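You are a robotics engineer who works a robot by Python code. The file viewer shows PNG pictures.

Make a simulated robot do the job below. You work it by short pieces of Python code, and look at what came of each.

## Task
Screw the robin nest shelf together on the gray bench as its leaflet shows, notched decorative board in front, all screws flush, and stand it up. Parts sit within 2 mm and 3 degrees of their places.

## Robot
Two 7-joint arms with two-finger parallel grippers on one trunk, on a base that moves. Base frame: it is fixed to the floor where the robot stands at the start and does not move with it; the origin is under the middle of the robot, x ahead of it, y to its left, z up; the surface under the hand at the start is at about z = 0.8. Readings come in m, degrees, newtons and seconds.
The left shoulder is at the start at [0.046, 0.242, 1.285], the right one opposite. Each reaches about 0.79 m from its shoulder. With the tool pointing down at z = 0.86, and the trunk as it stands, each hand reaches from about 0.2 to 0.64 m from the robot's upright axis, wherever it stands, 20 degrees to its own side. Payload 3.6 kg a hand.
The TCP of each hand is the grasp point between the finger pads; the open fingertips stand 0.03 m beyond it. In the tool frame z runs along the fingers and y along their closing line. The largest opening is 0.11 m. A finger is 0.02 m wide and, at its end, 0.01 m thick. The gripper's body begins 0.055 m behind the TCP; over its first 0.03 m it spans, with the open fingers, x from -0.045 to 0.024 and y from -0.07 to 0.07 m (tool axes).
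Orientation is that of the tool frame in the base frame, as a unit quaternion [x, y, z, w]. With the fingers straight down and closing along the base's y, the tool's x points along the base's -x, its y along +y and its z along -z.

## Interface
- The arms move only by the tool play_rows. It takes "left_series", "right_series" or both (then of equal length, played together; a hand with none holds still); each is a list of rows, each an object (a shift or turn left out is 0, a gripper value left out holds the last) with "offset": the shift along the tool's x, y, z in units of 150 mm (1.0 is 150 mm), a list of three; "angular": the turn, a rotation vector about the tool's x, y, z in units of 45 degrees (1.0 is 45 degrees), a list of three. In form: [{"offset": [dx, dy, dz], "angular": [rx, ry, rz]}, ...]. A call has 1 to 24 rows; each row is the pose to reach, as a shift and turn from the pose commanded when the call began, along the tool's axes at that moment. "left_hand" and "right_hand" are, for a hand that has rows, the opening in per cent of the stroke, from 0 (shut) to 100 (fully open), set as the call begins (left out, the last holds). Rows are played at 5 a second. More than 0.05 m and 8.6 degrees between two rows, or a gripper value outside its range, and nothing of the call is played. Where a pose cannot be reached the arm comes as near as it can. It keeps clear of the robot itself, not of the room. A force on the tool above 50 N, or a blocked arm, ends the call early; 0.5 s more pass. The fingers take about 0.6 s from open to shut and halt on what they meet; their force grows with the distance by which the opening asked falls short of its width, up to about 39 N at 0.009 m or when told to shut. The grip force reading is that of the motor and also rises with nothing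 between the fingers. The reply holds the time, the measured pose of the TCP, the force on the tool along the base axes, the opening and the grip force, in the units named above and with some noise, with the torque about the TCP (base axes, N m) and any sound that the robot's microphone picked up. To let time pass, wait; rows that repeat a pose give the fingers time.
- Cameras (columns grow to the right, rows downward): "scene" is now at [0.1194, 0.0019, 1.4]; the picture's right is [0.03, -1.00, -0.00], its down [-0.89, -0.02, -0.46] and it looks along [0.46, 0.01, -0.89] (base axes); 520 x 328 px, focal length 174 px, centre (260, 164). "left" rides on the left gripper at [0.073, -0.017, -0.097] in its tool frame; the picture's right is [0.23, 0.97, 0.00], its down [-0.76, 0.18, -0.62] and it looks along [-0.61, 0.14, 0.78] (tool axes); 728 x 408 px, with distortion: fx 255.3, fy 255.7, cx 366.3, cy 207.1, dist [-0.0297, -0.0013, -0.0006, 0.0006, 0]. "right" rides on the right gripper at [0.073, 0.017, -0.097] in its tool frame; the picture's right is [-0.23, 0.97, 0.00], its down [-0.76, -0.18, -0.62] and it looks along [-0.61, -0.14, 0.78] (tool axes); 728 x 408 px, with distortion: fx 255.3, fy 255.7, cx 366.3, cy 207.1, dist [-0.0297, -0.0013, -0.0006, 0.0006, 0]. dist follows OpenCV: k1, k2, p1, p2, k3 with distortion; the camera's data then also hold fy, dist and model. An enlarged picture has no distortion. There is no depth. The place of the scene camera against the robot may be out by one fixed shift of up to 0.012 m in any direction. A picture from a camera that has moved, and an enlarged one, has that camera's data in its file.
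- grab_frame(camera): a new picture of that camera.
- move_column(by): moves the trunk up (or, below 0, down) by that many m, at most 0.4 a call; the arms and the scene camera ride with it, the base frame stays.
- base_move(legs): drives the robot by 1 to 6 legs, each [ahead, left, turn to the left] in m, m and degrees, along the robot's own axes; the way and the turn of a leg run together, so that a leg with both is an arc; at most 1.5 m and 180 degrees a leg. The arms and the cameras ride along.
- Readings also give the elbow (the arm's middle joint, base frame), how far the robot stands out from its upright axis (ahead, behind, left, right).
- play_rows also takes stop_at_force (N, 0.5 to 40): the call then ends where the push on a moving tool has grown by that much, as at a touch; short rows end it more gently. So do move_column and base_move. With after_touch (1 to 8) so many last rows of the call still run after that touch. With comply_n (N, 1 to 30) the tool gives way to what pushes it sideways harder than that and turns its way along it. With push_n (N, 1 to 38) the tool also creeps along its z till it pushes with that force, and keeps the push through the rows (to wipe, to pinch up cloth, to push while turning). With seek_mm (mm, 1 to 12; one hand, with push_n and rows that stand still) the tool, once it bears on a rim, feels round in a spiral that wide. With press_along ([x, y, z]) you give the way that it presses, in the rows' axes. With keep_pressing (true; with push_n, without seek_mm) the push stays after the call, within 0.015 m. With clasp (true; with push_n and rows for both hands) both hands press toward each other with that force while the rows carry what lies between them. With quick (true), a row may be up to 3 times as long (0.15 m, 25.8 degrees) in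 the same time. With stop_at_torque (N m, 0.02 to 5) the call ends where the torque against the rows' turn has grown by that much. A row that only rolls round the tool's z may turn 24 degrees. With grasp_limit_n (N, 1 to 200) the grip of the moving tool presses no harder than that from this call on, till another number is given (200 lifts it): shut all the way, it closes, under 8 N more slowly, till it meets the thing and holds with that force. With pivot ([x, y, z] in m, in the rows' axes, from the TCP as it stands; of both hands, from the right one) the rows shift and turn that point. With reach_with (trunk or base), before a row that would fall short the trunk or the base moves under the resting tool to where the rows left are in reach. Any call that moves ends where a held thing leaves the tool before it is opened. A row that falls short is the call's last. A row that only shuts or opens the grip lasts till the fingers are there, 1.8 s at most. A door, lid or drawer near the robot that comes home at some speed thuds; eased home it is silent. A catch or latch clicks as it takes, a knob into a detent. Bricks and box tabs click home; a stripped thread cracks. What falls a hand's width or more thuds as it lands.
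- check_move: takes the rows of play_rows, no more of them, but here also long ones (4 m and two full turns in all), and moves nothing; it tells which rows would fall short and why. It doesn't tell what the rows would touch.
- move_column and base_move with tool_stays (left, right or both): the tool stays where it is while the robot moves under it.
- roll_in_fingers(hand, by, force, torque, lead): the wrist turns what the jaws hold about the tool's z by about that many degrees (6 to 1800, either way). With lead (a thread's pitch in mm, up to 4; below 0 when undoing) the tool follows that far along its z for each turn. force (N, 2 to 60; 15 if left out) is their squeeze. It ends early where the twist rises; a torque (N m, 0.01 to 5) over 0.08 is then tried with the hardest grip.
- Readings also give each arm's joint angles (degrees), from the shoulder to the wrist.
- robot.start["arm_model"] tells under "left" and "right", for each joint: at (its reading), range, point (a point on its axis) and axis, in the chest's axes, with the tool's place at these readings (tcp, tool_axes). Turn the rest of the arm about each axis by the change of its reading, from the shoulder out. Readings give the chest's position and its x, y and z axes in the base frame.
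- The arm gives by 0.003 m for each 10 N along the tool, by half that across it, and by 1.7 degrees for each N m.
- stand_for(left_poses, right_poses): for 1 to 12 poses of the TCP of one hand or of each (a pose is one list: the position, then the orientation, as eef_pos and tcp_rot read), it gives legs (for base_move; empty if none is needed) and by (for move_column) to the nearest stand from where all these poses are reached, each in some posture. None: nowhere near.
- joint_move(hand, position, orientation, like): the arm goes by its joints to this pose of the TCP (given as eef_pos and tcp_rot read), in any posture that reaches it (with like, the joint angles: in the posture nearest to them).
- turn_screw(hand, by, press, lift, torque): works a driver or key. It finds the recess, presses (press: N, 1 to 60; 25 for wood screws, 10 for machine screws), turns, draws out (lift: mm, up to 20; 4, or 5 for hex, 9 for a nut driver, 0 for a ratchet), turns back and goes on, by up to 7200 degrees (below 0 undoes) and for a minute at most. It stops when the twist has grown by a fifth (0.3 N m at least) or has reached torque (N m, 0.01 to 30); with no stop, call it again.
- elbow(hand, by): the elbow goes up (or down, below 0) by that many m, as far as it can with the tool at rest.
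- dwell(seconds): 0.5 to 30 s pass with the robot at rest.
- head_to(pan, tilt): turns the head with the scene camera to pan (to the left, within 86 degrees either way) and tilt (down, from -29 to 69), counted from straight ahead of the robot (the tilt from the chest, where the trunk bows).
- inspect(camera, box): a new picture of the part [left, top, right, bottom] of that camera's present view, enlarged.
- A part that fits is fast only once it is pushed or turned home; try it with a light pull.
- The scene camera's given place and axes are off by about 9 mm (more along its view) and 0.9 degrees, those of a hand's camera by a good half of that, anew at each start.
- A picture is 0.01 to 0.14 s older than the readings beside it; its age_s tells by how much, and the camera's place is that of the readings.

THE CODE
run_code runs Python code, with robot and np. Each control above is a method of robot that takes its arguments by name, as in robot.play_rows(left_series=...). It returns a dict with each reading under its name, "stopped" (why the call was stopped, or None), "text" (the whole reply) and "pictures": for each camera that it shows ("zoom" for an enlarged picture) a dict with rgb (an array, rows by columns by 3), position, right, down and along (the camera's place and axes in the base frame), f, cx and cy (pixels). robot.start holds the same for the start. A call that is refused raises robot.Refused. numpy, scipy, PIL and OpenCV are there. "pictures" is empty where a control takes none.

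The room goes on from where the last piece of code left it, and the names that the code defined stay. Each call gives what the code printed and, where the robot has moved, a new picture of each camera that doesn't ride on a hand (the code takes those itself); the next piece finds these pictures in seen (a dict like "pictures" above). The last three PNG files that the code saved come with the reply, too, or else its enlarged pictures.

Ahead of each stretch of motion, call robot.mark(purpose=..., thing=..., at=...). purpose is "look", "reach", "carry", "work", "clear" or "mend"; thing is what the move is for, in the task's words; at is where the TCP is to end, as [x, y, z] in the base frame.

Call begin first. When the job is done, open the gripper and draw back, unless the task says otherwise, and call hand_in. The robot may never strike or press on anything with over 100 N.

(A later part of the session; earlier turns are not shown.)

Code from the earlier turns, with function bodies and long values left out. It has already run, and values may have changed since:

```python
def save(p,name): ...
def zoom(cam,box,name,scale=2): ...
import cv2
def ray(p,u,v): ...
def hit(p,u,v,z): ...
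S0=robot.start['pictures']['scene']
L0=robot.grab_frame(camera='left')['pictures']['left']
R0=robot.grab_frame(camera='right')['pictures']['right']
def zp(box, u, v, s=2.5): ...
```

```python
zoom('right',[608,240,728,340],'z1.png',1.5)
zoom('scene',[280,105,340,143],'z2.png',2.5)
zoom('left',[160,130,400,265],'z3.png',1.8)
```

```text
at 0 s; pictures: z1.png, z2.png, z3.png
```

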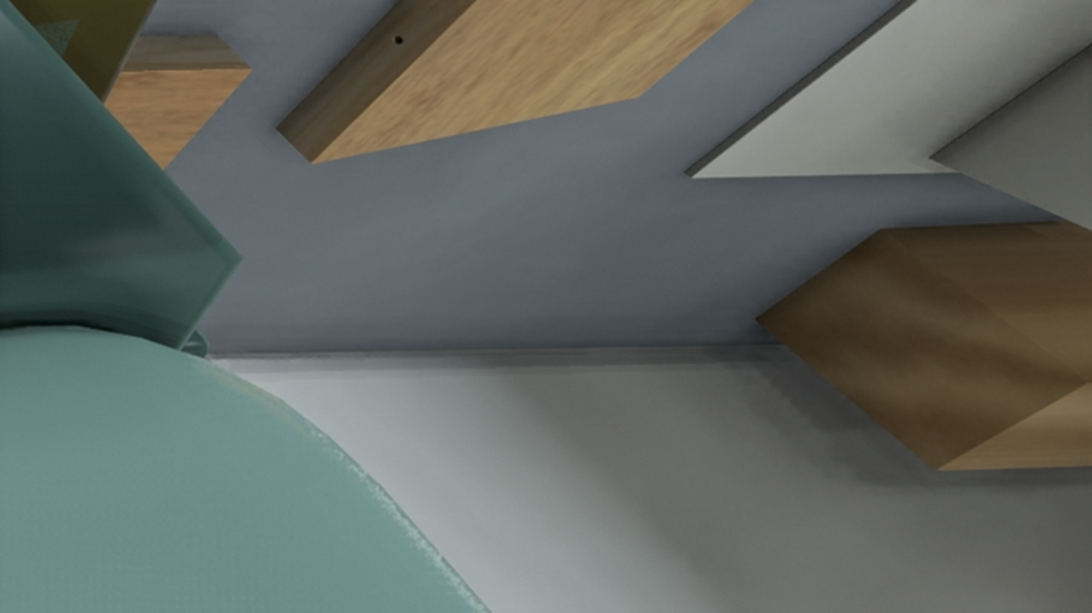

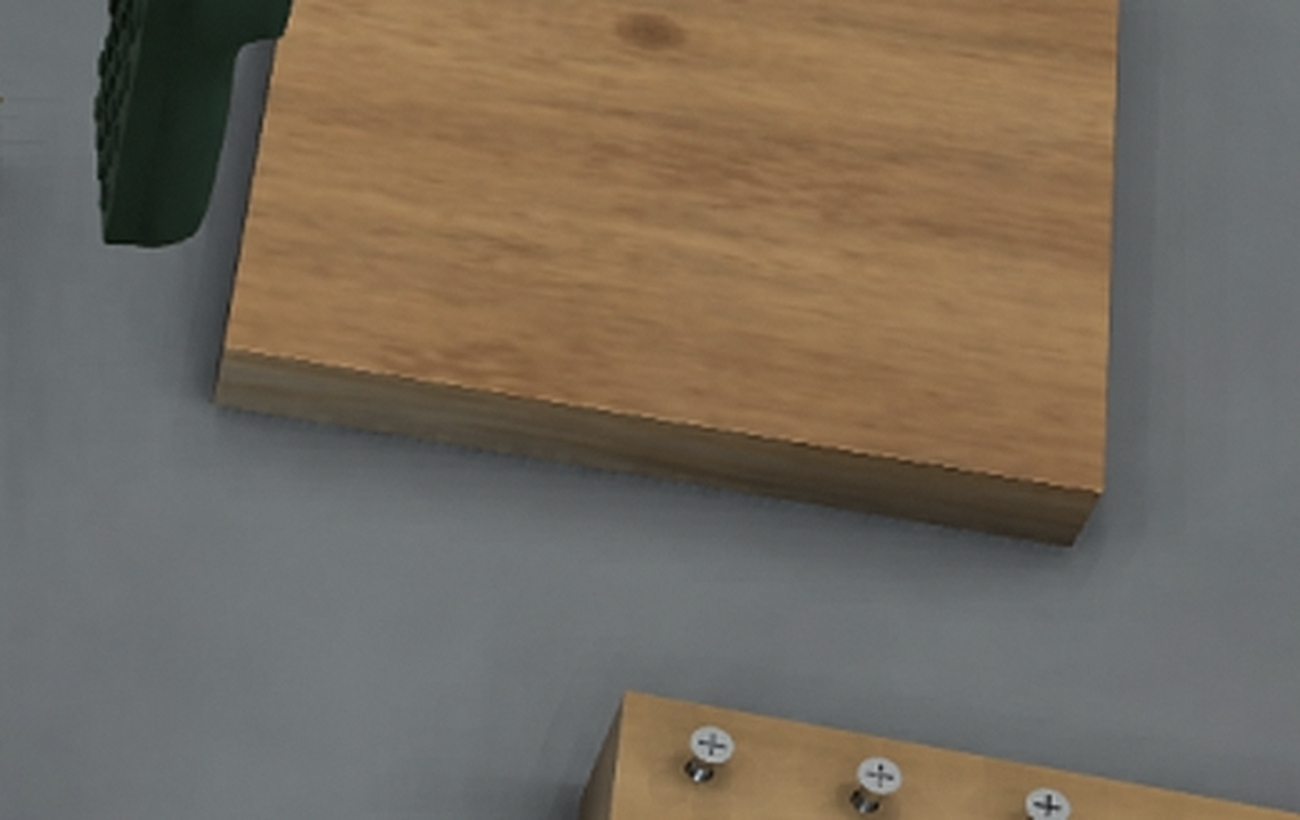

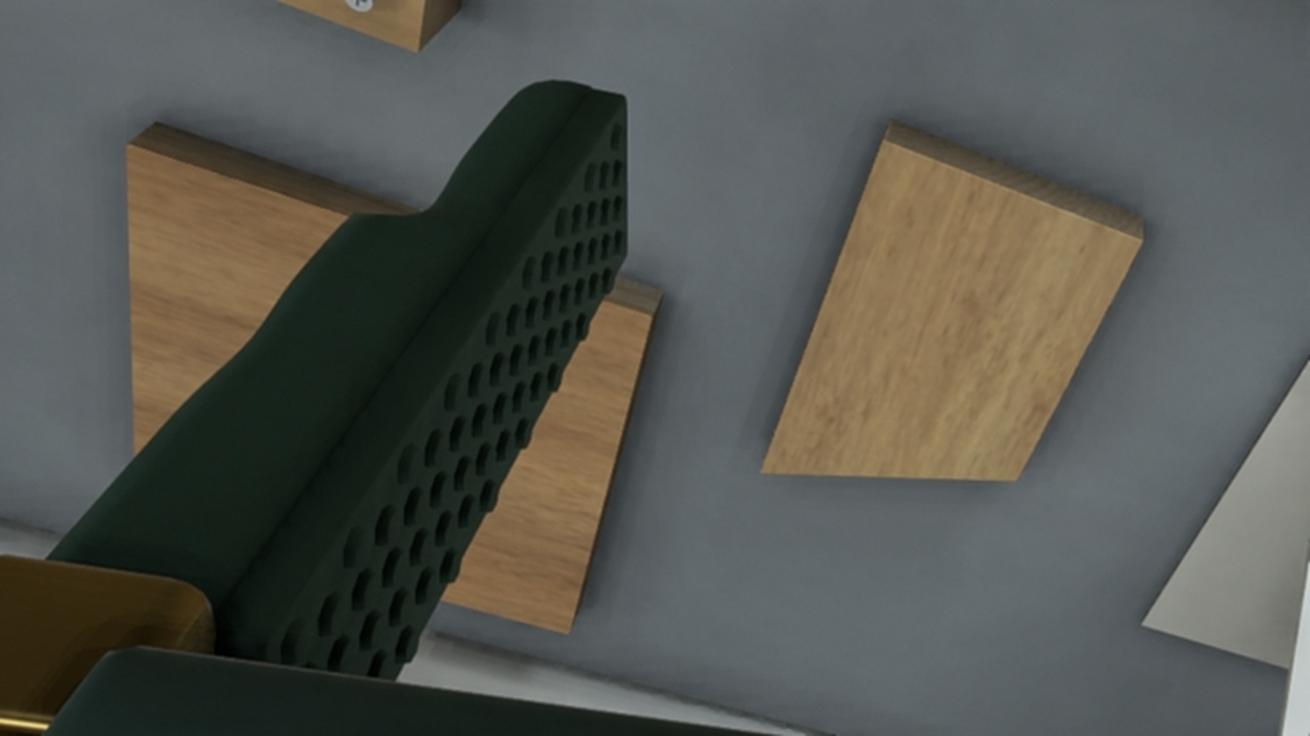

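```python
src=r'''
import numpy as np, cv2
from PIL import Image
from scipy.spatial.transform import Rotation as R
from scipy.optimize import least_squares
from scipy.ndimage import map_coordinates, gaussian_filter1d
CAL={'scene':np.zeros(6),'left':np.zeros(6),'right':np.zeros(6)}
SIZE={'scene':(520,328),'left':(728,408),'right':(728,408)}
def unit(v): v=np.array(v,float); return v/np.linalg.norm(v)
def rv(v): return R.from_rotvec(v).as_matrix()
def Rz(d): return rv([0,0,np.radians(d)])
def Rx(d): return rv([np.radians(d),0,0])
def Ry(d): return rv([0,np.radians(d),0])
def TT(Rm,p):
    T=np.eye(4); T[:3,:3]=Rm; T[:3,3]=p; return T
def ap(T,P): return np.asarray(P,float)@T[:3,:3].T+T[:3,3]
inv=np.linalg.inv
class Shot:
    def __init__(s,cam,p,rd=None):
        s.cam=cam; s.rgb=p['rgb']; s.t=np.array(p['position'],float); s.rd=rd
        M=np.array([p['right'],p['down'],p['along']],float).T; U,_,V=np.linalg.svd(M); s.R=U@V
        s.f=p['f']; s.fy=p.get('fy',p['f']); s.cx=p['cx']; s.cy=p['cy']; s.dist=p.get('dist')
    def pose(s,cal=None):
        c=(cal or CAL)[s.cam]; return s.t+s.R@c[:3], s.R@rv(c[3:])
    def proj(s,P,cal=None):
        t,Rm=s.pose(cal); Q=(np.asarray(P,float)-t)@Rm; x=Q[...,0]/Q[...,2]; y=Q[...,1]/Q[...,2]
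        if s.dist is not None:
            k1,k2,p1,p2,k3=s.dist; r2=np.minimum(x*x+y*y,4); g=1+k1*r2+k2*r2*r2
            x,y=x*g+2*p1*x*y+p2*(r2+2*x*x), y*g+p1*(r2+2*y*y)+2*p2*x*y
        return np.stack([x*s.f+s.cx,y*s.fy+s.cy],-1)
    def norm(s,uv):
        uv=np.asarray(uv,float).reshape(-1,2)
        if s.dist is not None:
            K=np.array([[s.f,0,s.cx],[0,s.fy,s.cy],[0,0,1.]]); xy=cv2.undistortPoints(uv[:,None,:].copy(),K,np.array(s.dist,float))[:,0]
        else: xy=(uv-[s.cx,s.cy])/[s.f,s.fy]
        d=np.c_[xy,np.ones(len(xy))]; return d/np.linalg.norm(d,axis=1)[:,None]
    def ray(s,uv,cal=None):
        t,Rm=s.pose(cal); return t,(s.norm(uv)@Rm.T)[0]
    def hit(s,uv,z=None,p0=None,n=(0,0,1)):
        o,d=s.ray(uv); n=np.array(n,float); p0=np.array([0,0,z]) if p0 is None else np.array(p0)
        return o+d*((p0-o)@n)/(d@n)
def tri(obs):
    A=np.zeros((3,3)); b=np.zeros(3); L=[]
    for s,uv in obs:
        o,d=s.ray(uv); M=np.eye(3)-np.outer(d,d); A+=M; b+=M@o; L.append((o,M))
    P=np.linalg.solve(A,b); return P,[round(float(np.linalg.norm(M@(P-o)))*1000,2) for o,M in L]
def edge_pts(s,A,B,w=6,n=20,lo=.06,hi=.94,thr=4,cal=None,chroma=False):
    t,Rm=s.pose(cal); ts=np.linspace(lo,hi,n); P=np.array(A)+ts[:,None]*(np.array(B)-np.array(A))
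    ok=((P-t)@Rm[:,2])>0.01; P=P[ok]
    if len(P)<2: return np.zeros((0,2))
    uv=s.proj(P,cal); uv2=s.proj(P+1e-4*unit(np.array(B)-A),cal); out=[]
    H,W=s.rgb.shape[:2]; im=s.rgb.astype(np.float32)
    for q,q2 in zip(uv,uv2):
        e=unit(q2-q); nn=np.array([-e[1],e[0]]); m=4
        if not(m<q[0]<W-m and m<q[1]<H-m): continue
        k=np.arange(-w-2,w+2.01,.5); a=np.arange(-3,3.1,1)
        G=q+k[:,None,None]*nn+a[None,:,None]*e-.5
        pr=np.stack([map_coordinates(im[...,c],[G[...,1],G[...,0]],order=1,mode='nearest').mean(1) for c in range(3)],-1)
        if chroma: pr=(pr[:,:1]-pr[:,2:])/(pr.sum(1)[:,None]+30)*300
        g=np.linalg.norm(gaussian_filter1d(pr,2,axis=0,order=1),axis=1)*2
        i=4+np.argmax(g[4:-4])
        if g[i]<thr or g[i]<g[i-1] or g[i]<g[i+1]: continue
        dd=.5*(g[i-1]-g[i+1])/(g[i-1]-2*g[i]+g[i+1]-1e-9)
        out.append(q+(k[i]+dd*.5)*nn)
    out=np.array(out).reshape(-1,2)
    return out
def edge_res(s,d,A,B,cal=None):
    # distance (m, at the edge) of rays d (camera frame) from line AB
    t,Rm=s.pose(cal); D=d@Rm.T; e=unit(np.array(B)-A); c=np.cross(D,e); c/=np.linalg.norm(c,axis=1)[:,None]
    return c@(np.array(A)-t)
def draw(s,segs=(),pts=(),name=None,scale=1,uvs=(),grid=0,col=(255,0,0)):
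    im=cv2.resize(np.ascontiguousarray(s.rgb),None,fx=scale,fy=scale,interpolation=cv2.INTER_CUBIC); t,Rm=s.pose()
    for sg in segs:
        A,B=sg[:2]; P=np.linspace(A,B,12); P=P[((P-t)@Rm[:,2])>0.02]
        if len(P)>1: cv2.polylines(im,[np.clip(np.round((s.proj(P)*scale-.5)*16),-1e6,1e6).astype(np.int32)],False,sg[2] if len(sg)>2 else col,1,cv2.LINE_AA,4)
    for P in pts:
        q=s.proj(P)*scale-.5
        if np.abs(q).max()<1e5: cv2.drawMarker(im,(int(round(q[0])),int(round(q[1]))),(0,255,255),cv2.MARKER_CROSS,9,1)
    for q in uvs: cv2.circle(im,(int(q[0]*scale),int(q[1]*scale)),1,(0,255,0),-1)
    if name: Image.fromarray(im).save(name)
    return im
def sheet(ims,name,cols=2):
    h=max(i.shape[0] for i in ims); w=max(i.shape[1] for i in ims); rows=-(-len(ims)//cols)
    o=np.zeros((rows*h,cols*w,3),np.uint8)
    for k,i in enumerate(ims): o[k//cols*h:k//cols*h+i.shape[0],k%cols*w:k%cols*w+i.shape[1]]=i
    Image.fromarray(o).save(name)
def nopic(): Image.new('RGB',(8,8)).save('n.png')
'''
open('vis.py','w').write(src); exec(src)
def full(cam):
    r=robot.grab_frame(camera=cam); return Shot(cam,r['pictures'][cam],r)
def zbox(cam,box):
    W,H=SIZE[cam]; b=[int(round(x)) for x in box]; b=[max(0,b[0]),max(0,b[1]),min(W,b[2]),min(H,b[3])]
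    r=robot.inspect(camera=cam,box=b); return Shot(cam,r['pictures']['zoom'],r)
def zat(F,P,zm=6,pad=6):
    # enlarged picture round points P, F a full picture from the same pose
    W,H=SIZE[F.cam]; uv=F.proj(np.array(P).reshape(-1,3)); lo=uv.min(0)-pad; hi=uv.max(0)+pad; c=(lo+hi)/2
    k=max(1/zm,(hi[0]-lo[0])/W,(hi[1]-lo[1])/H); k=min(k,1); w,h=W*k,H*k
    c=np.clip(c,[w/2,h/2],[W-w/2,H-h/2]); return zbox(F.cam,[c[0]-w/2,c[1]-h/2,c[0]+w/2,c[1]+h/2])
FS,FL,FR=full('scene'),full('left'),full('right')
for i in range(3):
    a=full('left'); print(a.t,a.R[:,2],a.rd.get('left_eef_pos'),a.rd.get('left_tcp_rot'))
print(a.rd.keys()); print(a.rd['text'])
z1=zbox('left',[280,0,560,157]); z2=zbox('left',[430,90,680,230]); z3=zbox('right',[500,40,728,168])
print(z1.rgb.shape,z1.f,z1.fy,z1.cx,z1.cy,z1.dist,z1.R[:,2])
back0=np.array([[0.4863,0.1848,0.812],[0.4338,-0.0974,0.812],[0.2514,-0.0639,0.812],[0.3039,0.2192,0.812]])
front0=np.array([[0.3874,-0.1457,0.812],[0.3314,-0.235,0.812],[0.3425,-0.3397,0.812],[0.242,-0.3165,0.812],[0.288,-0.1228,0.812]])
roof0=np.array([[0.5698,0.5631,0.815],[0.5357,0.3803,0.815],[0.3992,0.4076,0.815],[0.4324,0.5906,0.815]])
sA0=np.array([[0.541,0.315,0.815],[0.5621,0.2154,0.815],[0.4063,0.242,0.815],[0.4211,0.3354,0.815]])
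sB0=np.array([[0.6825,0.0283,0.815],[0.7003,-0.0717,0.815],[0.5463,-0.0408,0.815],[0.5646,0.0513,0.815]])
fl0=np.array([[0.8106,-0.1524,0.815],[0.7802,-0.3172,0.815],[0.6021,-0.2844,0.815],[0.6335,-0.1145,0.815]])
def loop(P): return [(P[i],P[(i+1)%len(P)]) for i in range(len(P))]
segs=sum([loop(P) for P in (back0,front0,roof0,sA0,sB0,fl0)],[])
draw(z1,segs,name='z1.png',scale=1.5);draw(z2,segs,name='z2.png',scale=1.5);draw(z3,segs,name='z3.png',scale=1.5)
```

```text
[ 0.3384 -0.0083  1.2245] [ 0.6064  0.1414 -0.7825] None None
[ 0.3384 -0.0083  1.2245] [ 0.6064  0.1414 -0.7825] None None
[ 0.3384 -0.0083  1.2245] [ 0.6064  0.1414 -0.7825] None None
dict_keys(['stopped', 'text', 'taken', 'pictures'])
taken
(409, 728, 3) 632.3 632.3 224.0 532.6 None [ 0.6064  0.1414 -0.7825]
at 0 s; pictures: z1.png, z2.png, z3.png
```

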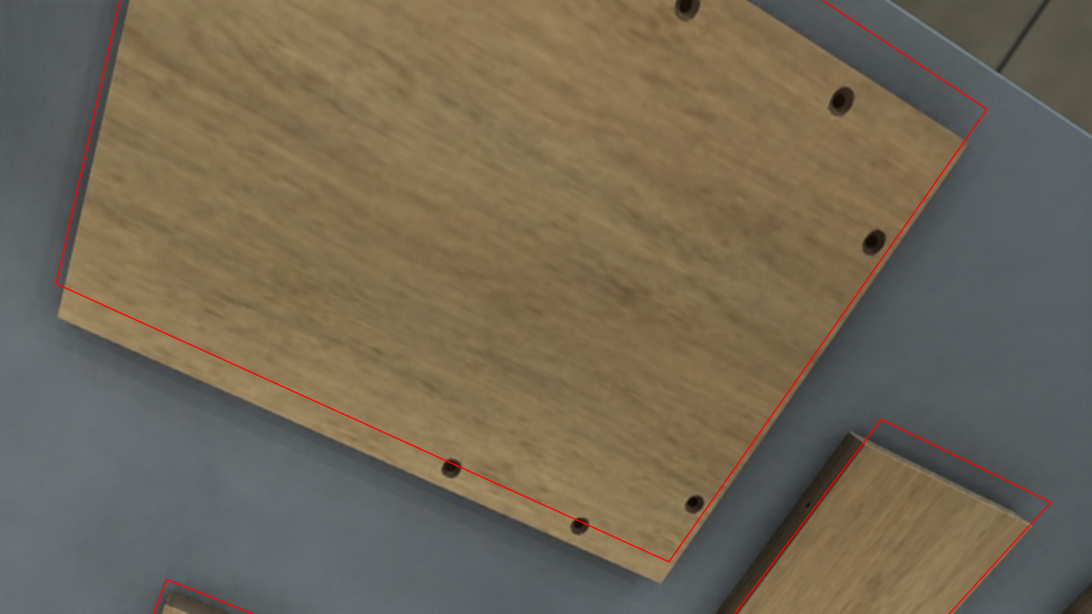

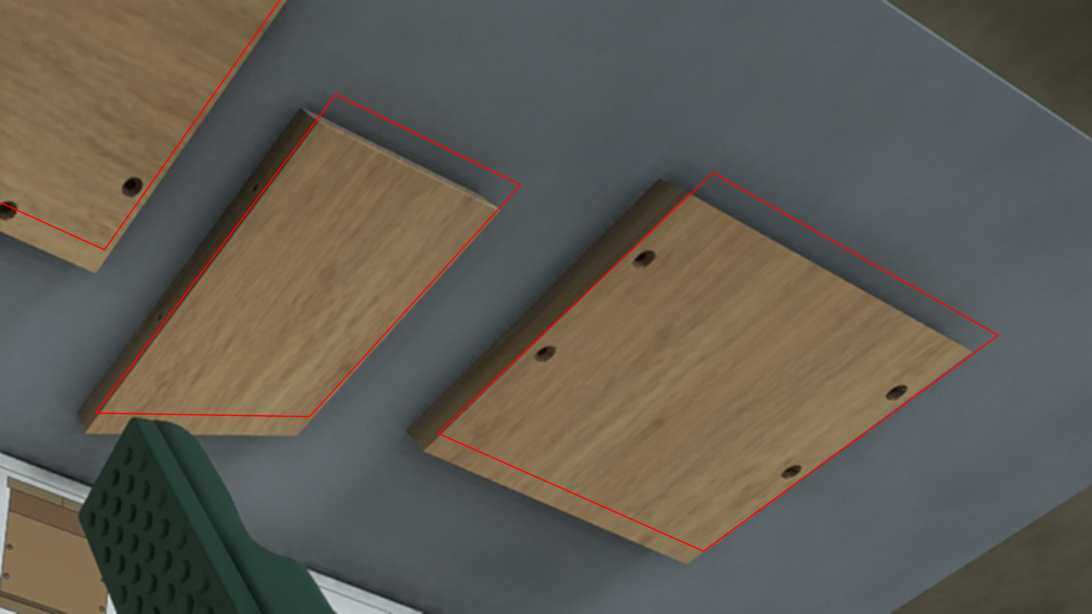

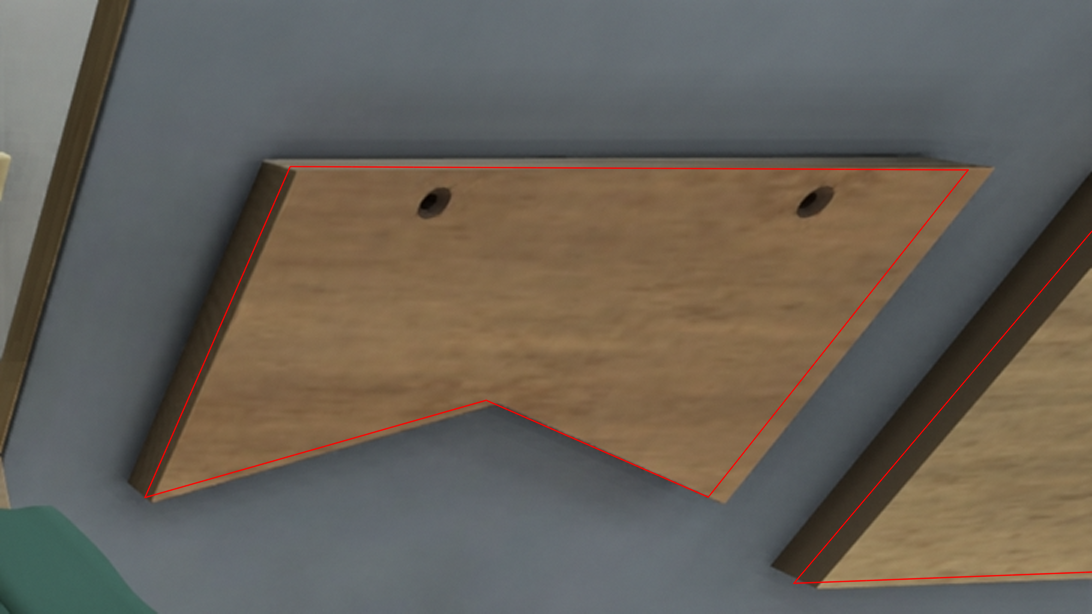

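```python
src2=r'''
def prism_edges(poly,t):
    n=len(poly); top=[np.r_[q,t] for q in poly]; bot=[np.r_[q,0] for q in poly]; E=[]
    ar=sum(poly[i][0]*poly[(i+1)%n][1]-poly[i][1]*poly[(i+1)%n][0] for i in range(n)); sg=np.sign(ar)
    N=[unit([sg*(poly[(i+1)%n][1]-poly[i][1]),-sg*(poly[(i+1)%n][0]-poly[i][0]),0]) for i in range(n)]
    for i in range(n): E.append((top[i],top[(i+1)%n],np.array([0,0,1.]),N[i]))
    for i in range(n): E.append((bot[i],bot[(i+1)%n],np.array([0,0,-1.]),N[i]))
    for i in range(n): E.append((bot[i],top[i],N[i-1],N[i]))
    return E
def vis_edges(s,E,T,minpx=5):
    t,Rm=s.pose(); c=ap(inv(T),t); out=[]
    for k,(A,B,n1,n2) in enumerate(E):
        v=c-(A+B)/2; dist=np.linalg.norm(v); v=v/dist; a,b=v@n1,v@n2
        if max(a,b)>0.03: out.append((k,a,b))
    return out
def segs_of(s,E,T): return [(ap(T,E[k][0]),ap(T,E[k][1])) for k,a,b in vis_edges(s,E,T)]
'''
open('vis.py','a').write(src2); exec(src2)
def polys(d):
    return dict(
     back=[(0,-d['bW']/2),(d['bH'],-d['bW']/2),(d['bH'],d['bW']/2),(0,d['bW']/2)],
     floor=[(0,-d['fW']/2),(d['fD'],-d['fW']/2),(d['fD'],d['fW']/2),(0,d['fW']/2)],
     roof=[(0,-d['rW']/2),(d['rD'],-d['rW']/2),(d['rD'],d['rW']/2),(0,d['rW']/2)],
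     sA=[(0,0),(d['sH'],0),(d['sh'],d['sD']),(0,d['sD'])], sB=[(0,0),(d['sH'],0),(d['sh'],d['sD']),(0,d['sD'])],
     front=[(0,-d['nW']/2),(d['nH'],-d['nW']/2),(d['nh'],0),(d['nH'],d['nW']/2),(0,d['nW']/2)],
     block=[(0,0),(d['kD'],0),(d['kD'],d['kL']),(0,d['kL'])])
TK=dict(back='bt',floor='ft',roof='rt',sA='st',sB='st',front='nt',block='kt')
D=dict(bW=.186,bH=.287,fW=.186,fD=.17,rW=.186,rD=.14,sH=.157,sh=.12,sD=.094,nW=.2,nH=.103,nh=.07,kD=.058,kL=.176,bt=.018,ft=.018,rt=.018,st=.018,nt=.018,kt=.04,z0=.8)
PO=dict(back=[.395,.202,-100.5],floor=[.72,-.133,-100.5],roof=[.416,.499,-11],sA=[.4063,.242,-10],sB=[.5463,-.0408,-11],front=[.265,-.22,-13],block=[.441,-.3403,-11.5])
picks=[]
def addS(n,box,pts):
    for k,q in pts.items(): picks.append((FS,n,k,zp(box,*q)))
addS('roof',[100,105,230,187],{2:(297,245),1:(707,321),0:(539,617),3:(94,528),-1:(563,638),-2:(724,345)})
addS('sA',[100,105,230,187],{2:(868,314),1:(1117,278),0:(982,611),3:(745,570),-1:(996,631)})
addS('back',[190,135,320,217],{3:(266,138),2:(983,272),1:(908,752),0:(94,578),-1:(108,595)})
addS('sB',[245,85,375,167],{2:(126,270),1:(349,245),0:(283,523),3:(61,482),-1:(280,545)})
addS('floor',[245,85,375,167],{2:(868,129),1:(858,428),0:(452,362),-2:(846,452),-1:(448,386)})
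addS('block',[245,85,375,167],{2:(638,521),1:(1102,606),0:(1105,735),3:(625,643),-1:(1066,777),-4:(603,688)})
addS('front',[280,140,410,222],{3:(220,336),2:(486,487),1:(777,465),0:(776,752),4:(177,599),-1:(752,762)})
def addZ(s,n,pts,sc=1.5):
    for k,q in pts.items(): picks.append((s,n,k,np.array(q)/sc))
addZ(z1,'back',{2:(58,317),3:(662,583),0:(968,143)})
addZ(z2,'sA',{0:(314,117),3:(500,208),1:(86,433),2:(297,435),-1:(302,108),-2:(77,412)})
addZ(z2,'roof',{0:(692,194),3:(974,351),2:(690,563),1:(426,451),-1:(661,180),-2:(408,430)})
addZ(z3,'front',{0:(292,169),4:(993,167),3:(725,502),2:(492,405),1:(152,502),-1:(264,160),-2:(129,482)})
addZ(z3,'back',{2:(817,589),-3:(772,566)})
z4=zbox('left',[160,130,400,265]); z5=zbox('right',[608,240,728,340])
addZ(z4,'sB',{0:(886,138),3:(1143,240),2:(1019,481),1:(762,472),-1:(891,120)},1.8)
addZ(z4,'floor',{1:(127,146),-2:(157,122),0:(657,315),3:(570,632)},1.8)
addZ(z5,'sB',{1:(312,163),2:(640,97),-2:(276,128)},1.5); addZ(z5,'floor',{0:(251,69),-1:(216,35)},1.5)
dk=list(D); pk=list(PO); cams=['scene','left','right']
def unpack(x):
    d=dict(zip(dk,x[:len(dk)])); i=len(dk); po={}
    for n in pk: po[n]=x[i:i+3]; i+=3
    cal={}
    for c in cams: cal[c]=x[i:i+6]; i+=6
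    return d,po,cal
def pack(): return np.r_[[D[k] for k in dk],np.concatenate([PO[n] for n in pk]),np.concatenate([CAL[c] for c in cams])]
def Tflat(q,z): return TT(Rz(q[2]),[q[0],q[1],z])
def prior(cal): return np.r_[cal['scene'][:3]/.008,cal['scene'][3:]/.009,cal['left'][:3]/.003,cal['left'][3:]/.005,cal['right'][:3]/.003,cal['right'][3:]/.005]
def res(x):
    d,po,cal=unpack(x); pl=polys(d); out=[]
    for s,n,k,uv in picks:
        P=np.r_[pl[n][k],d[TK[n]]] if k>=0 else np.r_[pl[n][-k-1],0]
        out+=list((s.proj(ap(Tflat(po[n],d['z0']),P),cal)-uv)/s.f/.001)
    return np.r_[out,prior(cal)]
o=least_squares(res,pack(),loss='soft_l1',x_scale='jac'); D,PO,c=unpack(o.x); CAL.update(c)
print({k:round(v,4) for k,v in D.items()}); print(PO); print(CAL); print(np.std(o.fun),np.abs(o.fun).max())
nopic()
```

```text
{'bW': np.float64(0.1883), 'bH': np.float64(0.2906), 'fW': np.float64(0.1871), 'fD': np.float64(0.1768), 'rW': np.float64(0.1882), 'rD': np.float64(0.1423), 'sH': np.float64(0.1622), 'sh': np.float64(0.1242), 'sD': np.float64(0.0965), 'nW': np.float64(0.2016), 'nH': np.float64(0.1044), 'nh': np.float64(0.0701), 'kD': np.float64(0.0606), 'kL': np.float64(0.1834), 'bt': np.float64(0.0174), 'ft': np.float64(0.0166), 'rt': np.float64(0.0179), 'st': np.float64(0.0169), 'nt': np.float64(0.0163), 'kt': np.float64(0.0334), 'z0': np.float64(0.7897)}
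{'back': array([   0.4036,    0.2053, -100.4715]), 'floor': array([   0.7438,   -0.1339, -100.5047]), 'roof': array([  0.4252,   0.5067, -10.4134]), 'sA': array([ 0.416 ,  0.2466, -9.3341]), 'sB': array([  0.5606,  -0.0409, -11.1455]), 'front': array([  0.2721,  -0.2211, -13.1683]), 'block': array([  0.4581,  -0.3521, -11.354 ])}
{'scene': array([-0.0031,  0.0015,  0.0007,  0.011 ,  0.0032, -0.0017]), 'left': array([ 0.0013, -0.0019, -0.0028,  0.0001, -0.0027,  0.0026]), 'right': array([-0.0003,  0.0029,  0.0033, -0.0011, -0.0135, -0.0022])}
0.8824131376784142 4.214485967806809
at 0 s; pictures: n.png
```

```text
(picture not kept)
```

```python
def tiles(F,P,zm=4):
    W,H=SIZE[F.cam]; uv=F.proj(P); lo=np.maximum(uv.min(0)-4,0); hi=np.minimum(uv.max(0)+4,[W,H]); w,h=W/zm,H/zm
    if (hi<=lo).any(): return []
    nx,ny=int(np.ceil((hi[0]-lo[0])/w)),int(np.ceil((hi[1]-lo[1])/h)); out=[]
    for cx_ in (np.linspace(lo[0]+w/2,hi[0]-w/2,nx) if nx>1 else [(lo[0]+hi[0])/2]):
        for cy_ in (np.linspace(lo[1]+h/2,hi[1]-h/2,ny) if ny>1 else [(lo[1]+hi[1])/2]):
            c=np.clip([cx_,cy_],[w/2,h/2],[W-w/2,H-h/2]); out.append(zbox(F.cam,[c[0]-w/2,c[1]-h/2,c[0]+w/2,c[1]+h/2]))
    return out
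pl=polys(D); TL={}
for n in pk:
    P=ap(Tflat(PO[n],D['z0']),[np.r_[q,z] for q in pl[n] for z in (0,D[TK[n]])])
    TL[n]=tiles(FS,P,6)+tiles(FL,P,5)+(tiles(FR,P,5) if n in('front','back','sB','block','floor') else [])
print({n:len(v) for n,v in TL.items()})
def is_robot(s,uv):
    q=np.clip(uv.astype(int),4,np.array(s.rgb.shape[1::-1])-5); out=[]
    for u,v in q:
        c=s.rgb[v-4:v+5,u-4:u+5].reshape(-1,3).astype(float); out.append(np.mean((c[:,1]>c[:,0]*1.15+3)&(c[:,1]>c[:,2]))>.08)
    return np.array(out,bool)
def collect(s,E,T,w,sp=0.006):
    out=[]
    for k,a,b in vis_edges(s,E,T):
        A,B=ap(T,E[k][0]),ap(T,E[k][1]); L=np.linalg.norm(A-B)
        if min(a,b)>0 and min(a,b)*0.017*s.f/np.linalg.norm(A-s.t)<w+2: continue
        if max(a,b)*0.017*s.f/np.linalg.norm(A-s.t)<w+2: continue
        m=min(.3,0.004/L); uv=edge_pts(s,A,B,w=w,n=max(3,int(L/sp)),lo=m,hi=1-m,thr=3)
        if len(uv): uv=uv[~is_robot(s,uv)]
        if len(uv)>=2: out.append((k,s.norm(uv),uv))
    return out
for w in (5,3):
    pl=polys(D); obs=[]
    for n in pk:
        E=prism_edges(pl[n],D[TK[n]]); T=Tflat(PO[n],D['z0'])
        for s in TL[n]: obs+=[(s,n,k,d_,uv) for k,d_,uv in collect(s,E,T,w)]
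    def res2(x,pr=True):
        d,po,cal=unpack(x); pl=polys(d); out=[]; EE={n:prism_edges(pl[n],d[TK[n]]) for n in pk}; TS={n:Tflat(po[n],d['z0']) for n in pk}
        for s,n,k,dd,uv in obs:
            A,B=ap(TS[n],np.array(EE[n][k][:2])); out.append(edge_res(s,dd,A,B,cal)/np.linalg.norm(A-s.t)/.0005)
        return np.r_[np.concatenate(out),prior(cal)*2]
    o=least_squares(res2,pack(),loss='cauchy',x_scale='jac',max_nfev=15); D,PO,c=unpack(o.x); CAL.update(c)
    print(len(o.fun),np.median(np.abs(o.fun)))
print({k:round(float(v),4) for k,v in D.items()}); print(PO); print(CAL)
pl=polys(D); ims=[]
for n,i in (('back',0),('sA',-1),('front',-1),('roof',0)):
    s=TL[n][i]; ims.append(draw(s,segs_of(s,prism_edges(pl[n],D[TK[n]]),Tflat(PO[n],D['z0'])),uvs=[q for o_ in obs if o_[0] is s for q in o_[4]]))
sheet(ims,'z1.png')
```

```text
{'back': 10, 'floor': 4, 'roof': 3, 'sA': 3, 'sB': 3, 'front': 7, 'block': 6}
2569 0.10095689684423043
2824 0.0800281036296871
{'bW': 0.1826, 'bH': 0.2811, 'fW': 0.1815, 'fD': 0.1711, 'rW': 0.1826, 'rD': 0.1382, 'sH': 0.1573, 'sh': 0.1203, 'sD': 0.0935, 'nW': 0.1948, 'nH': 0.101, 'nh': 0.0666, 'kD': 0.0592, 'kL': 0.1774, 'bt': 0.0171, 'ft': 0.017, 'rt': 0.0173, 'st': 0.0169, 'nt': 0.017, 'kt': 0.0334, 'z0': 0.4949}
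{'back': array([   0.5311,    0.1487, -100.3807]), 'floor': array([   0.8604,   -0.1786, -100.4402]), 'roof': array([  0.5511,   0.4398, -10.3454]), 'sA': array([ 0.5427,  0.1886, -9.422 ]), 'sB': array([  0.683 ,  -0.0895, -11.0402]), 'front': array([  0.405 ,  -0.2639, -13.1464]), 'block': array([  0.5846,  -0.3898, -11.2611])}
{'scene': array([ 0.0504,  0.0249,  0.3426,  0.0109,  0.0037, -0.0038]), 'left': array([-0.0772, -0.104 ,  0.3112,  0.0003, -0.0003,  0.0005]), 'right': array([ 0.0003, -0.0778,  0.3317, -0.0003, -0.012 , -0.0037])}
at 0 s; pictures: z1.png
```

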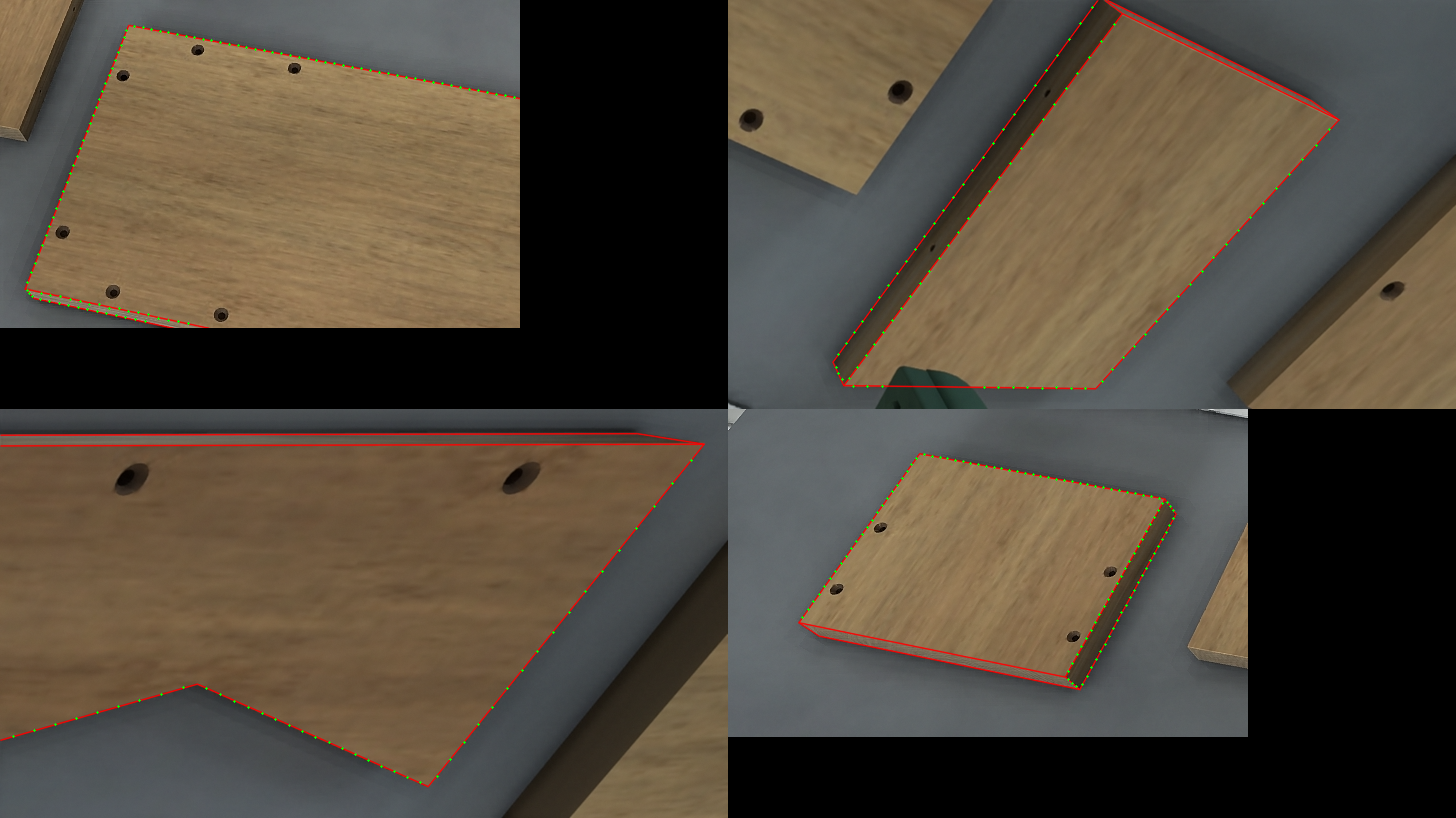

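```python
src3=r'''
def rob(r): return np.sign(r)*np.sqrt(np.log1p(r*r))
def edge_ang(s,d,A,B,cal=None):
    t,Rm=s.pose(cal); n=np.cross(np.array(A)-t,np.array(B)-t); n/=np.linalg.norm(n); return (d@Rm.T)@n
'''
open('vis.py','a').write(src3); exec(src3)
o=least_squares(res,np.r_[[{**D,'z0':.79}[k] for k in dk],[.4036,.2053,-100.5,.7438,-.1339,-100.5,.4252,.5067,-10.4,.416,.2466,-9.3,.5606,-.0409,-11.1,.2721,-.2211,-13.2,.4581,-.3521,-11.35],np.zeros(18)],loss='soft_l1',x_scale='jac'); D,PO,c=unpack(o.x); CAL.update(c)
def res2(x):
    d,po,cal=unpack(x); pl=polys(d); out=[]; EE={n:prism_edges(pl[n],d[TK[n]]) for n in pk}; TS={n:Tflat(po[n],d['z0']) for n in pk}
    for s,n,k,dd,uv in obs:
        A,B=ap(TS[n],np.array(EE[n][k][:2])); out.append(edge_ang(s,dd,A,B,cal)/.0005)
    return np.r_[rob(np.concatenate(out)),prior(cal)]
o=least_squares(res2,pack(),x_scale='jac',max_nfev=30); D,PO,c=unpack(o.x); CAL.update(c)
print(len(o.fun),np.median(np.abs(o.fun)))
print({k:round(float(v),4) for k,v in D.items()}); print(PO); print(CAL)
def rect(s,T,xr,yr,z,res=.0001):
    xs=np.arange(xr[0],xr[1],res); ys=np.arange(yr[0],yr[1],res); X,Y=np.meshgrid(xs,ys)
    uv=s.proj(ap(T,np.stack([X,Y,np.full_like(X,z)],-1)))-.5
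    return cv2.remap(np.ascontiguousarray(s.rgb),uv[...,0].astype(np.float32),uv[...,1].astype(np.float32),cv2.INTER_CUBIC),xs,ys
def dark_circle(s,T,c,z,r=.008):
    im,xs,ys=rect(s,T,(c[0]-r,c[0]+r),(c[1]-r,c[1]+r),z); g=cv2.GaussianBlur(im[...,0].astype(np.float32),(0,0),1.5)
    bg=np.median(np.r_[g[0],g[-1],g[:,0],g[:,-1]]); m=(g<bg*.78).astype(np.uint8)
    n,lab,st,ce=cv2.connectedComponentsWithStats(m)
    if n<2: return None
    i=1+np.argmin(np.linalg.norm(ce[1:]-len(xs)/2,axis=1)+1e3*(st[1:,4]<100)); cs,_=cv2.findContours((lab==i).astype(np.uint8),cv2.RETR_EXTERNAL,cv2.CHAIN_APPROX_NONE)
    h=cv2.convexHull(cs[0]); M=cv2.moments(h)
    if M['m00']==0: return None
    return np.array([xs[0]+M['m10']/M['m00']*1e-4,ys[0]+M['m01']/M['m00']*1e-4,2*np.sqrt(M['m00']/np.pi)*1e-4])
HS={'back':[([190,135,320,217],q) for q in [(255,222),(154,484),(380,179),(542,210),(238,583),(419,622)]],
    'roof':[([100,105,230,187],q) for q in [(229,369),(155,471),(615,443),(553,551)]],
    'front':[([280,140,410,222],q) for q in [(309,607),(641,690)]]}
for n in HS:
    T=Tflat(PO[n],D['z0']); t=D[TK[n]]
    for box,q in HS[n]:
        P=FS.hit(zp(box,*q),D['z0']+t); c=ap(inv(T),P); out=[]
        for F in (FS,FL,FR):
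            uv=F.proj(P)
            if 10<uv[0]<SIZE[F.cam][0]-10 and 10<uv[1]<SIZE[F.cam][1]-10: out.append(dark_circle(zat(F,P),T,c,t))
        print(n,[None if a is None else (a*1000).round(1) for a in out])
nopic()
```

```text
2824 0.11269023399255837
{'bW': 0.189, 'bH': 0.291, 'fW': 0.188, 'fD': 0.1774, 'rW': 0.189, 'rD': 0.143, 'sH': 0.1629, 'sh': 0.1245, 'sD': 0.0968, 'nW': 0.2017, 'nH': 0.1046, 'nh': 0.0689, 'kD': 0.0613, 'kL': 0.1836, 'bt': 0.0177, 'ft': 0.0175, 'rt': 0.0179, 'st': 0.0175, 'nt': 0.0176, 'kt': 0.0346, 'z0': 0.789}
{'back': array([   0.4028,    0.2062, -100.439 ]), 'floor': array([   0.7436,   -0.1328, -100.4986]), 'roof': array([  0.4237,   0.5075, -10.396 ]), 'sA': array([ 0.4148,  0.2475, -9.4715]), 'sB': array([  0.5598,  -0.0405, -11.0968]), 'front': array([  0.2719,  -0.2208, -13.199 ]), 'block': array([  0.4577,  -0.3514, -11.3106])}
{'scene': array([-0.0045,  0.0019,  0.    ,  0.011 ,  0.0043, -0.003 ]), 'left': array([ 0.0017, -0.0024, -0.0029,  0.0003, -0.001 ,  0.0012]), 'right': array([-0.0004,  0.0031,  0.0033, -0.0003, -0.0126, -0.0031])}
back [array([ 9. , 56.2,  8.7]), array([ 9. , 56.1,  8.6])]
back [array([  8.9, -56. ,   8.8]), array([  9. , -56.2,   8.7])]
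back [array([51.1, 85.3,  8.7]), array([51.1, 85.4,  8.6])]
back [array([117.5,  85.5,   8.9]), array([117.6,  85.4,   8.8])]
back [array([ 51. , -85.3,   8.6]), array([ 51.1, -85.6,   8.6])]
back [array([117.4, -85.3,   8.6])]
roof [array([78.9, 85.2,  8.7]), array([79. , 85.3,  8.6])]
roof [array([28.2, 85.5,  8.7]), array([28.1, 85.5,  8.6])]
roof [array([ 79.2, -85.4,   8.7]), array([ 79. , -85.7,   8.6])]
roof [array([ 28.1, -85.4,   8.6]), array([ 28. , -85.6,   8.5])]
front [array([ 8.8, 55.9,  8.8]), array([ 8.6, 56.2,  8.7])]
front [array([  8.8, -56.4,   8.8]), array([  8.7, -56. ,   8.7])]
at 0 s; pictures: n.png
```

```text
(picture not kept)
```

```python
z0=D['z0']
a=zbox('scene',[50,150,137,205]); b=zbox('scene',[320,200,407,255]); c=zbox('scene',[320,75,407,130]); d_=zbox('scene',[110,25,250,140])
for s,n in((a,'a'),(b,'b'),(c,'c'),(d_,'d')): pass
sheet([draw(s,scale=1.4) for s in (a,b,c,d_)],'z1.png')
sA_,sB_,sC_,sD_=a,b,c,d_
print('stand',[z5.hit(np.array(q)/1.5,z0) for q in [(756,319),(882,229),(686,173)]])
print('leaf rear foot (left cam)',z4.hit(np.array((1142,625))/1.8,z0))
```

```text
stand [array([0.9208, 0.1974, 0.789 ]), array([0.8508, 0.2073, 0.789 ]), array([0.7879, 0.1042, 0.789 ])]
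leaf rear foot (left cam) [0.7904 0.1044 0.789 ]
at 0 s; pictures: z1.png
```

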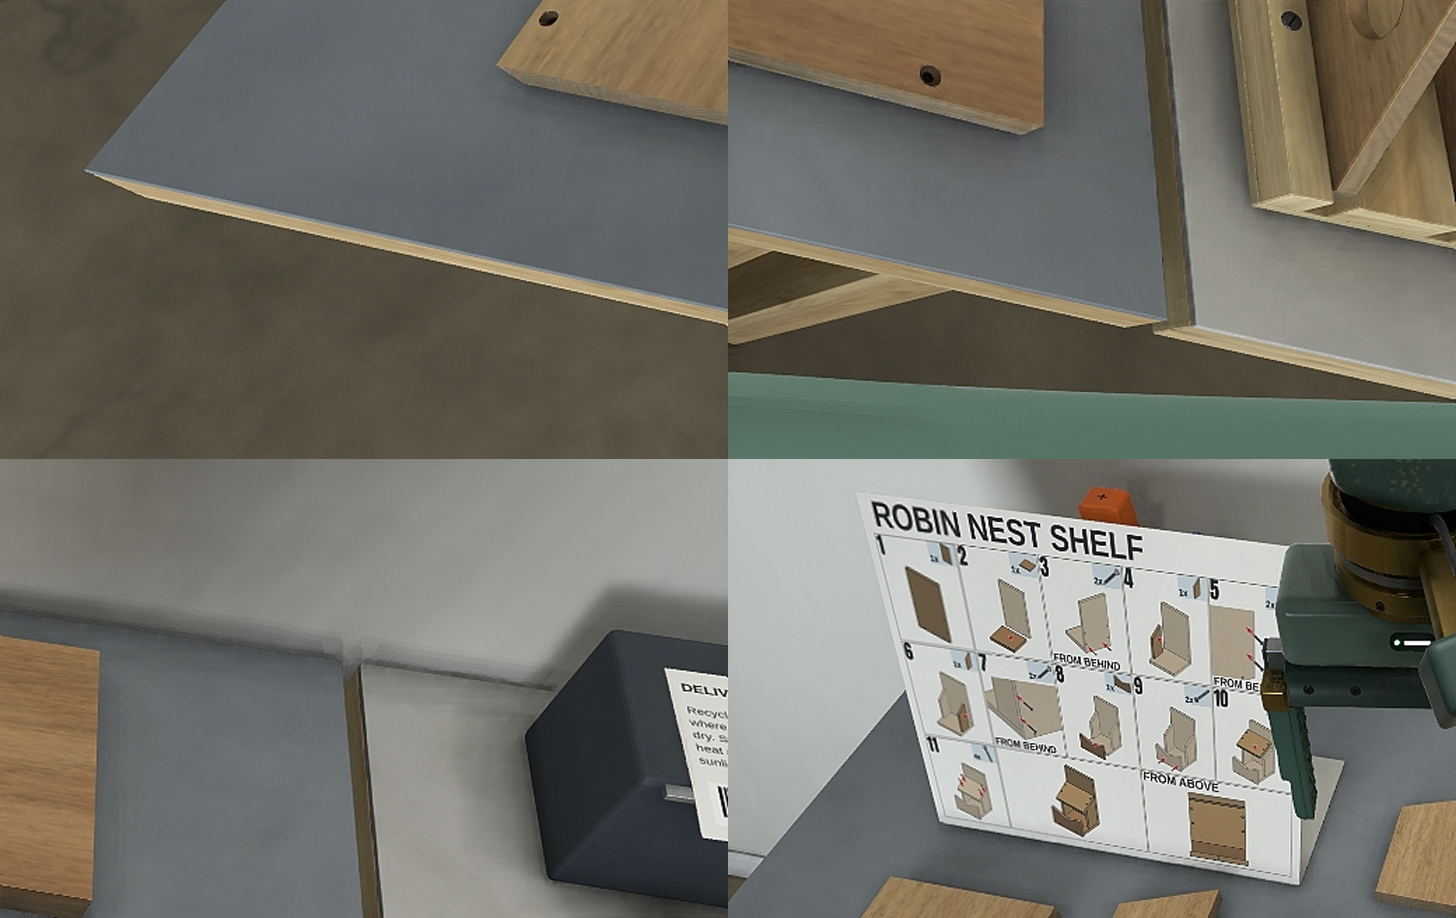

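```python
FLc=sA_.hit(np.array((85,170))/1.4,z0); FRc=sB_.hit(np.array((1166-728,319))/1.4,z0); BRc=sC_.hit(np.array((343,661-459))/1.4,z0)
print(FLc,FRc,BRc,np.linalg.norm(FLc-FRc))
eu=unit(FLc-FRc); ev=np.array([eu[1],-eu[0],0]); byaw=np.degrees(np.arctan2(ev[1],ev[0])); print(byaw)
TB=TT(Rz(byaw),[FRc[0],FRc[1],z0]); TBi=inv(TB)
def B(P): return ap(TBi,P)
def Wd(P): return ap(TB,P)
print('BR',B(BRc))
o_,d=sA_.ray(np.array((147,198))/1.4); print('bench underside',B(o_+d*((FLc-o_)@eu)/(d@eu)))
for n,q in dict(lfL=(941,822),lfR=(1300,884),lfRR=(1345,760)).items(): print(n,B(sD_.hit((np.array(q)-[728,459])/1.4,z0)))
uL=B(sD_.hit((np.array((941,822))-[728,459])/1.4,z0))[1]
print('leaf top',B(sD_.hit((np.array((857,491))-[728,459])/1.4,p0=Wd([0,uL,0]),n=eu)))
print('stand',B([[0.9208,0.1974,0.789],[0.8508,0.2073,0.789]]))
o_,d=z5.ray(np.array((937,470))/1.5); print('stand top',B(o_+d*((np.array([0.9208,0.1974,0.789])-o_)@eu)/(d@eu)))
vs=B([0.886,0.2,.789])[0]
for q in [(1102,497)]: print('driver top',B(sD_.hit((np.array(q)-[728,459])/1.4,p0=Wd([vs,0,0]),n=ev)))
for q in [(1079,504),(1122,509),(1131,490),(1093,487),(1199,534)]: print('  ',B(sD_.hit((np.array(q)-[728,459])/1.4,p0=Wd([vs,0,0]),n=ev)))
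print('robot',B([0,0,0]))
pl=polys(D)
for n in pk: print(n,B(ap(Tflat(PO[n],z0),[np.r_[q,0] for q in pl[n]]))[:,:2].round(3).tolist())
for lp in ([0.55,-0.1,0.82],[0.65,-0.2,0.83]):
    print(robot.stand_for(right_poses=[lp+[0,1,0,0]]))
nopic()
```

```text
[0.3896 0.7833 0.789 ] [ 0.1803 -0.3592  0.789 ] [ 0.8202 -0.4774  0.789 ] 1.161546897323951
-10.377793865217374
BR [ 0.6506 -0.001   0.    ]
bench underside [-0.0005  1.1615 -0.0299]
lfL [0.3212 0.9971 0.    ]
lfR [0.3224 0.5662 0.    ]
lfRR [0.5184 0.566  0.    ]
leaf top [0.4768 0.9971 0.2669]
stand [[ 0.6281  0.6809 -0.    ]
 [ 0.5574  0.6781 -0.    ]]
stand top [0.6277 0.6809 0.0712]
driver top [0.5934 0.8245 0.2258]
   [0.5934 0.8541 0.2163]
   [0.5934 0.8062 0.2167]
   [0.5934 0.7891 0.2358]
   [0.5934 0.8308 0.2342]
   [0.5934 0.7263 0.2017]
robot [-0.2421  0.3209 -0.789 ]
back [[0.022, 0.596], [0.022, 0.305], [0.211, 0.305], [0.211, 0.596]]
floor [[0.419, 0.324], [0.419, 0.147], [0.607, 0.147], [0.607, 0.324]]
roof [[0.083, 0.802], [0.226, 0.802], [0.226, 0.991], [0.083, 0.991]]
sA [[0.121, 0.639], [0.284, 0.642], [0.244, 0.738], [0.12, 0.736]]
sB [[0.316, 0.382], [0.479, 0.38], [0.442, 0.477], [0.317, 0.479]]
front [[0.06, 0.052], [0.165, 0.047], [0.134, 0.149], [0.174, 0.248], [0.07, 0.253]]
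block [[0.271, 0.058], [0.333, 0.057], [0.336, 0.24], [0.274, 0.241]]
{'stopped': None, 'text': 'legs: []\nby: -0.2', 'legs': [], 'by': -0.2, 'pictures': {}}
{'stopped': None, 'text': 'legs: [[0.075, 0.0, 0.0]]\nby: -0.2', 'legs': [[0.075, 0.0, 0.0]], 'by': -0.2, 'pictures': {}}
at 0 s; pictures: scene, n.png
```

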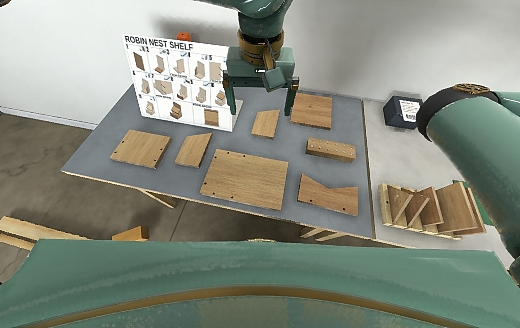

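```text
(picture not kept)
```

```python
a=zbox('scene',[60,175,200,263]); b=zbox('scene',[270,200,370,263]); c=zbox('left',[540,0,728,106])
sheet([draw(s,scale=1.4) for s in (a,b)],'z1.png'); draw(c,name='z2.png')
def quat(Rm): return R.from_matrix(Rm).as_quat().round(5).tolist()
DOWN=np.diag([-1.,1,-1])
def pose7(T): return T[:3,3].round(4).tolist()+quat(T[:3,:3])
Td=TB@TT(DOWN,[0.593,0.824,0.2])
for k in ('left_poses','right_poses'):
    print(k,robot.stand_for(**{k:[pose7(Td)]})['text'])
for q in [(302,235),(318,240),(175,207),(146,239),(112,239),(142,227),(0,222),(85,238)]: print(q,B(FS.hit(q,0.0)))
```

```text
left_poses legs: [[0.225, 0.45, 0.0], [0.0, 0.0, -60.0]]
by: -0.1
right_poses legs: [[0.225, 0.45, 0.0], [0.0, 0.0, 60.0]]
by: -0.1
(302, 235) [ 0.0781  0.0637 -0.789 ]
(318, 240) [ 0.0683 -0.0555 -0.789 ]
(175, 207) [ 0.075   1.0808 -0.789 ]
(146, 239) [-0.1895  1.1876 -0.789 ]
(112, 239) [-0.2415  1.432  -0.789 ]
(142, 227) [-0.1189  1.2599 -0.789 ]
(0, 222) [-0.3121  2.3403 -0.789 ]
(85, 238) [-0.2768  1.6302 -0.789 ]
at 0 s; pictures: scene, z1.png, z2.png
```

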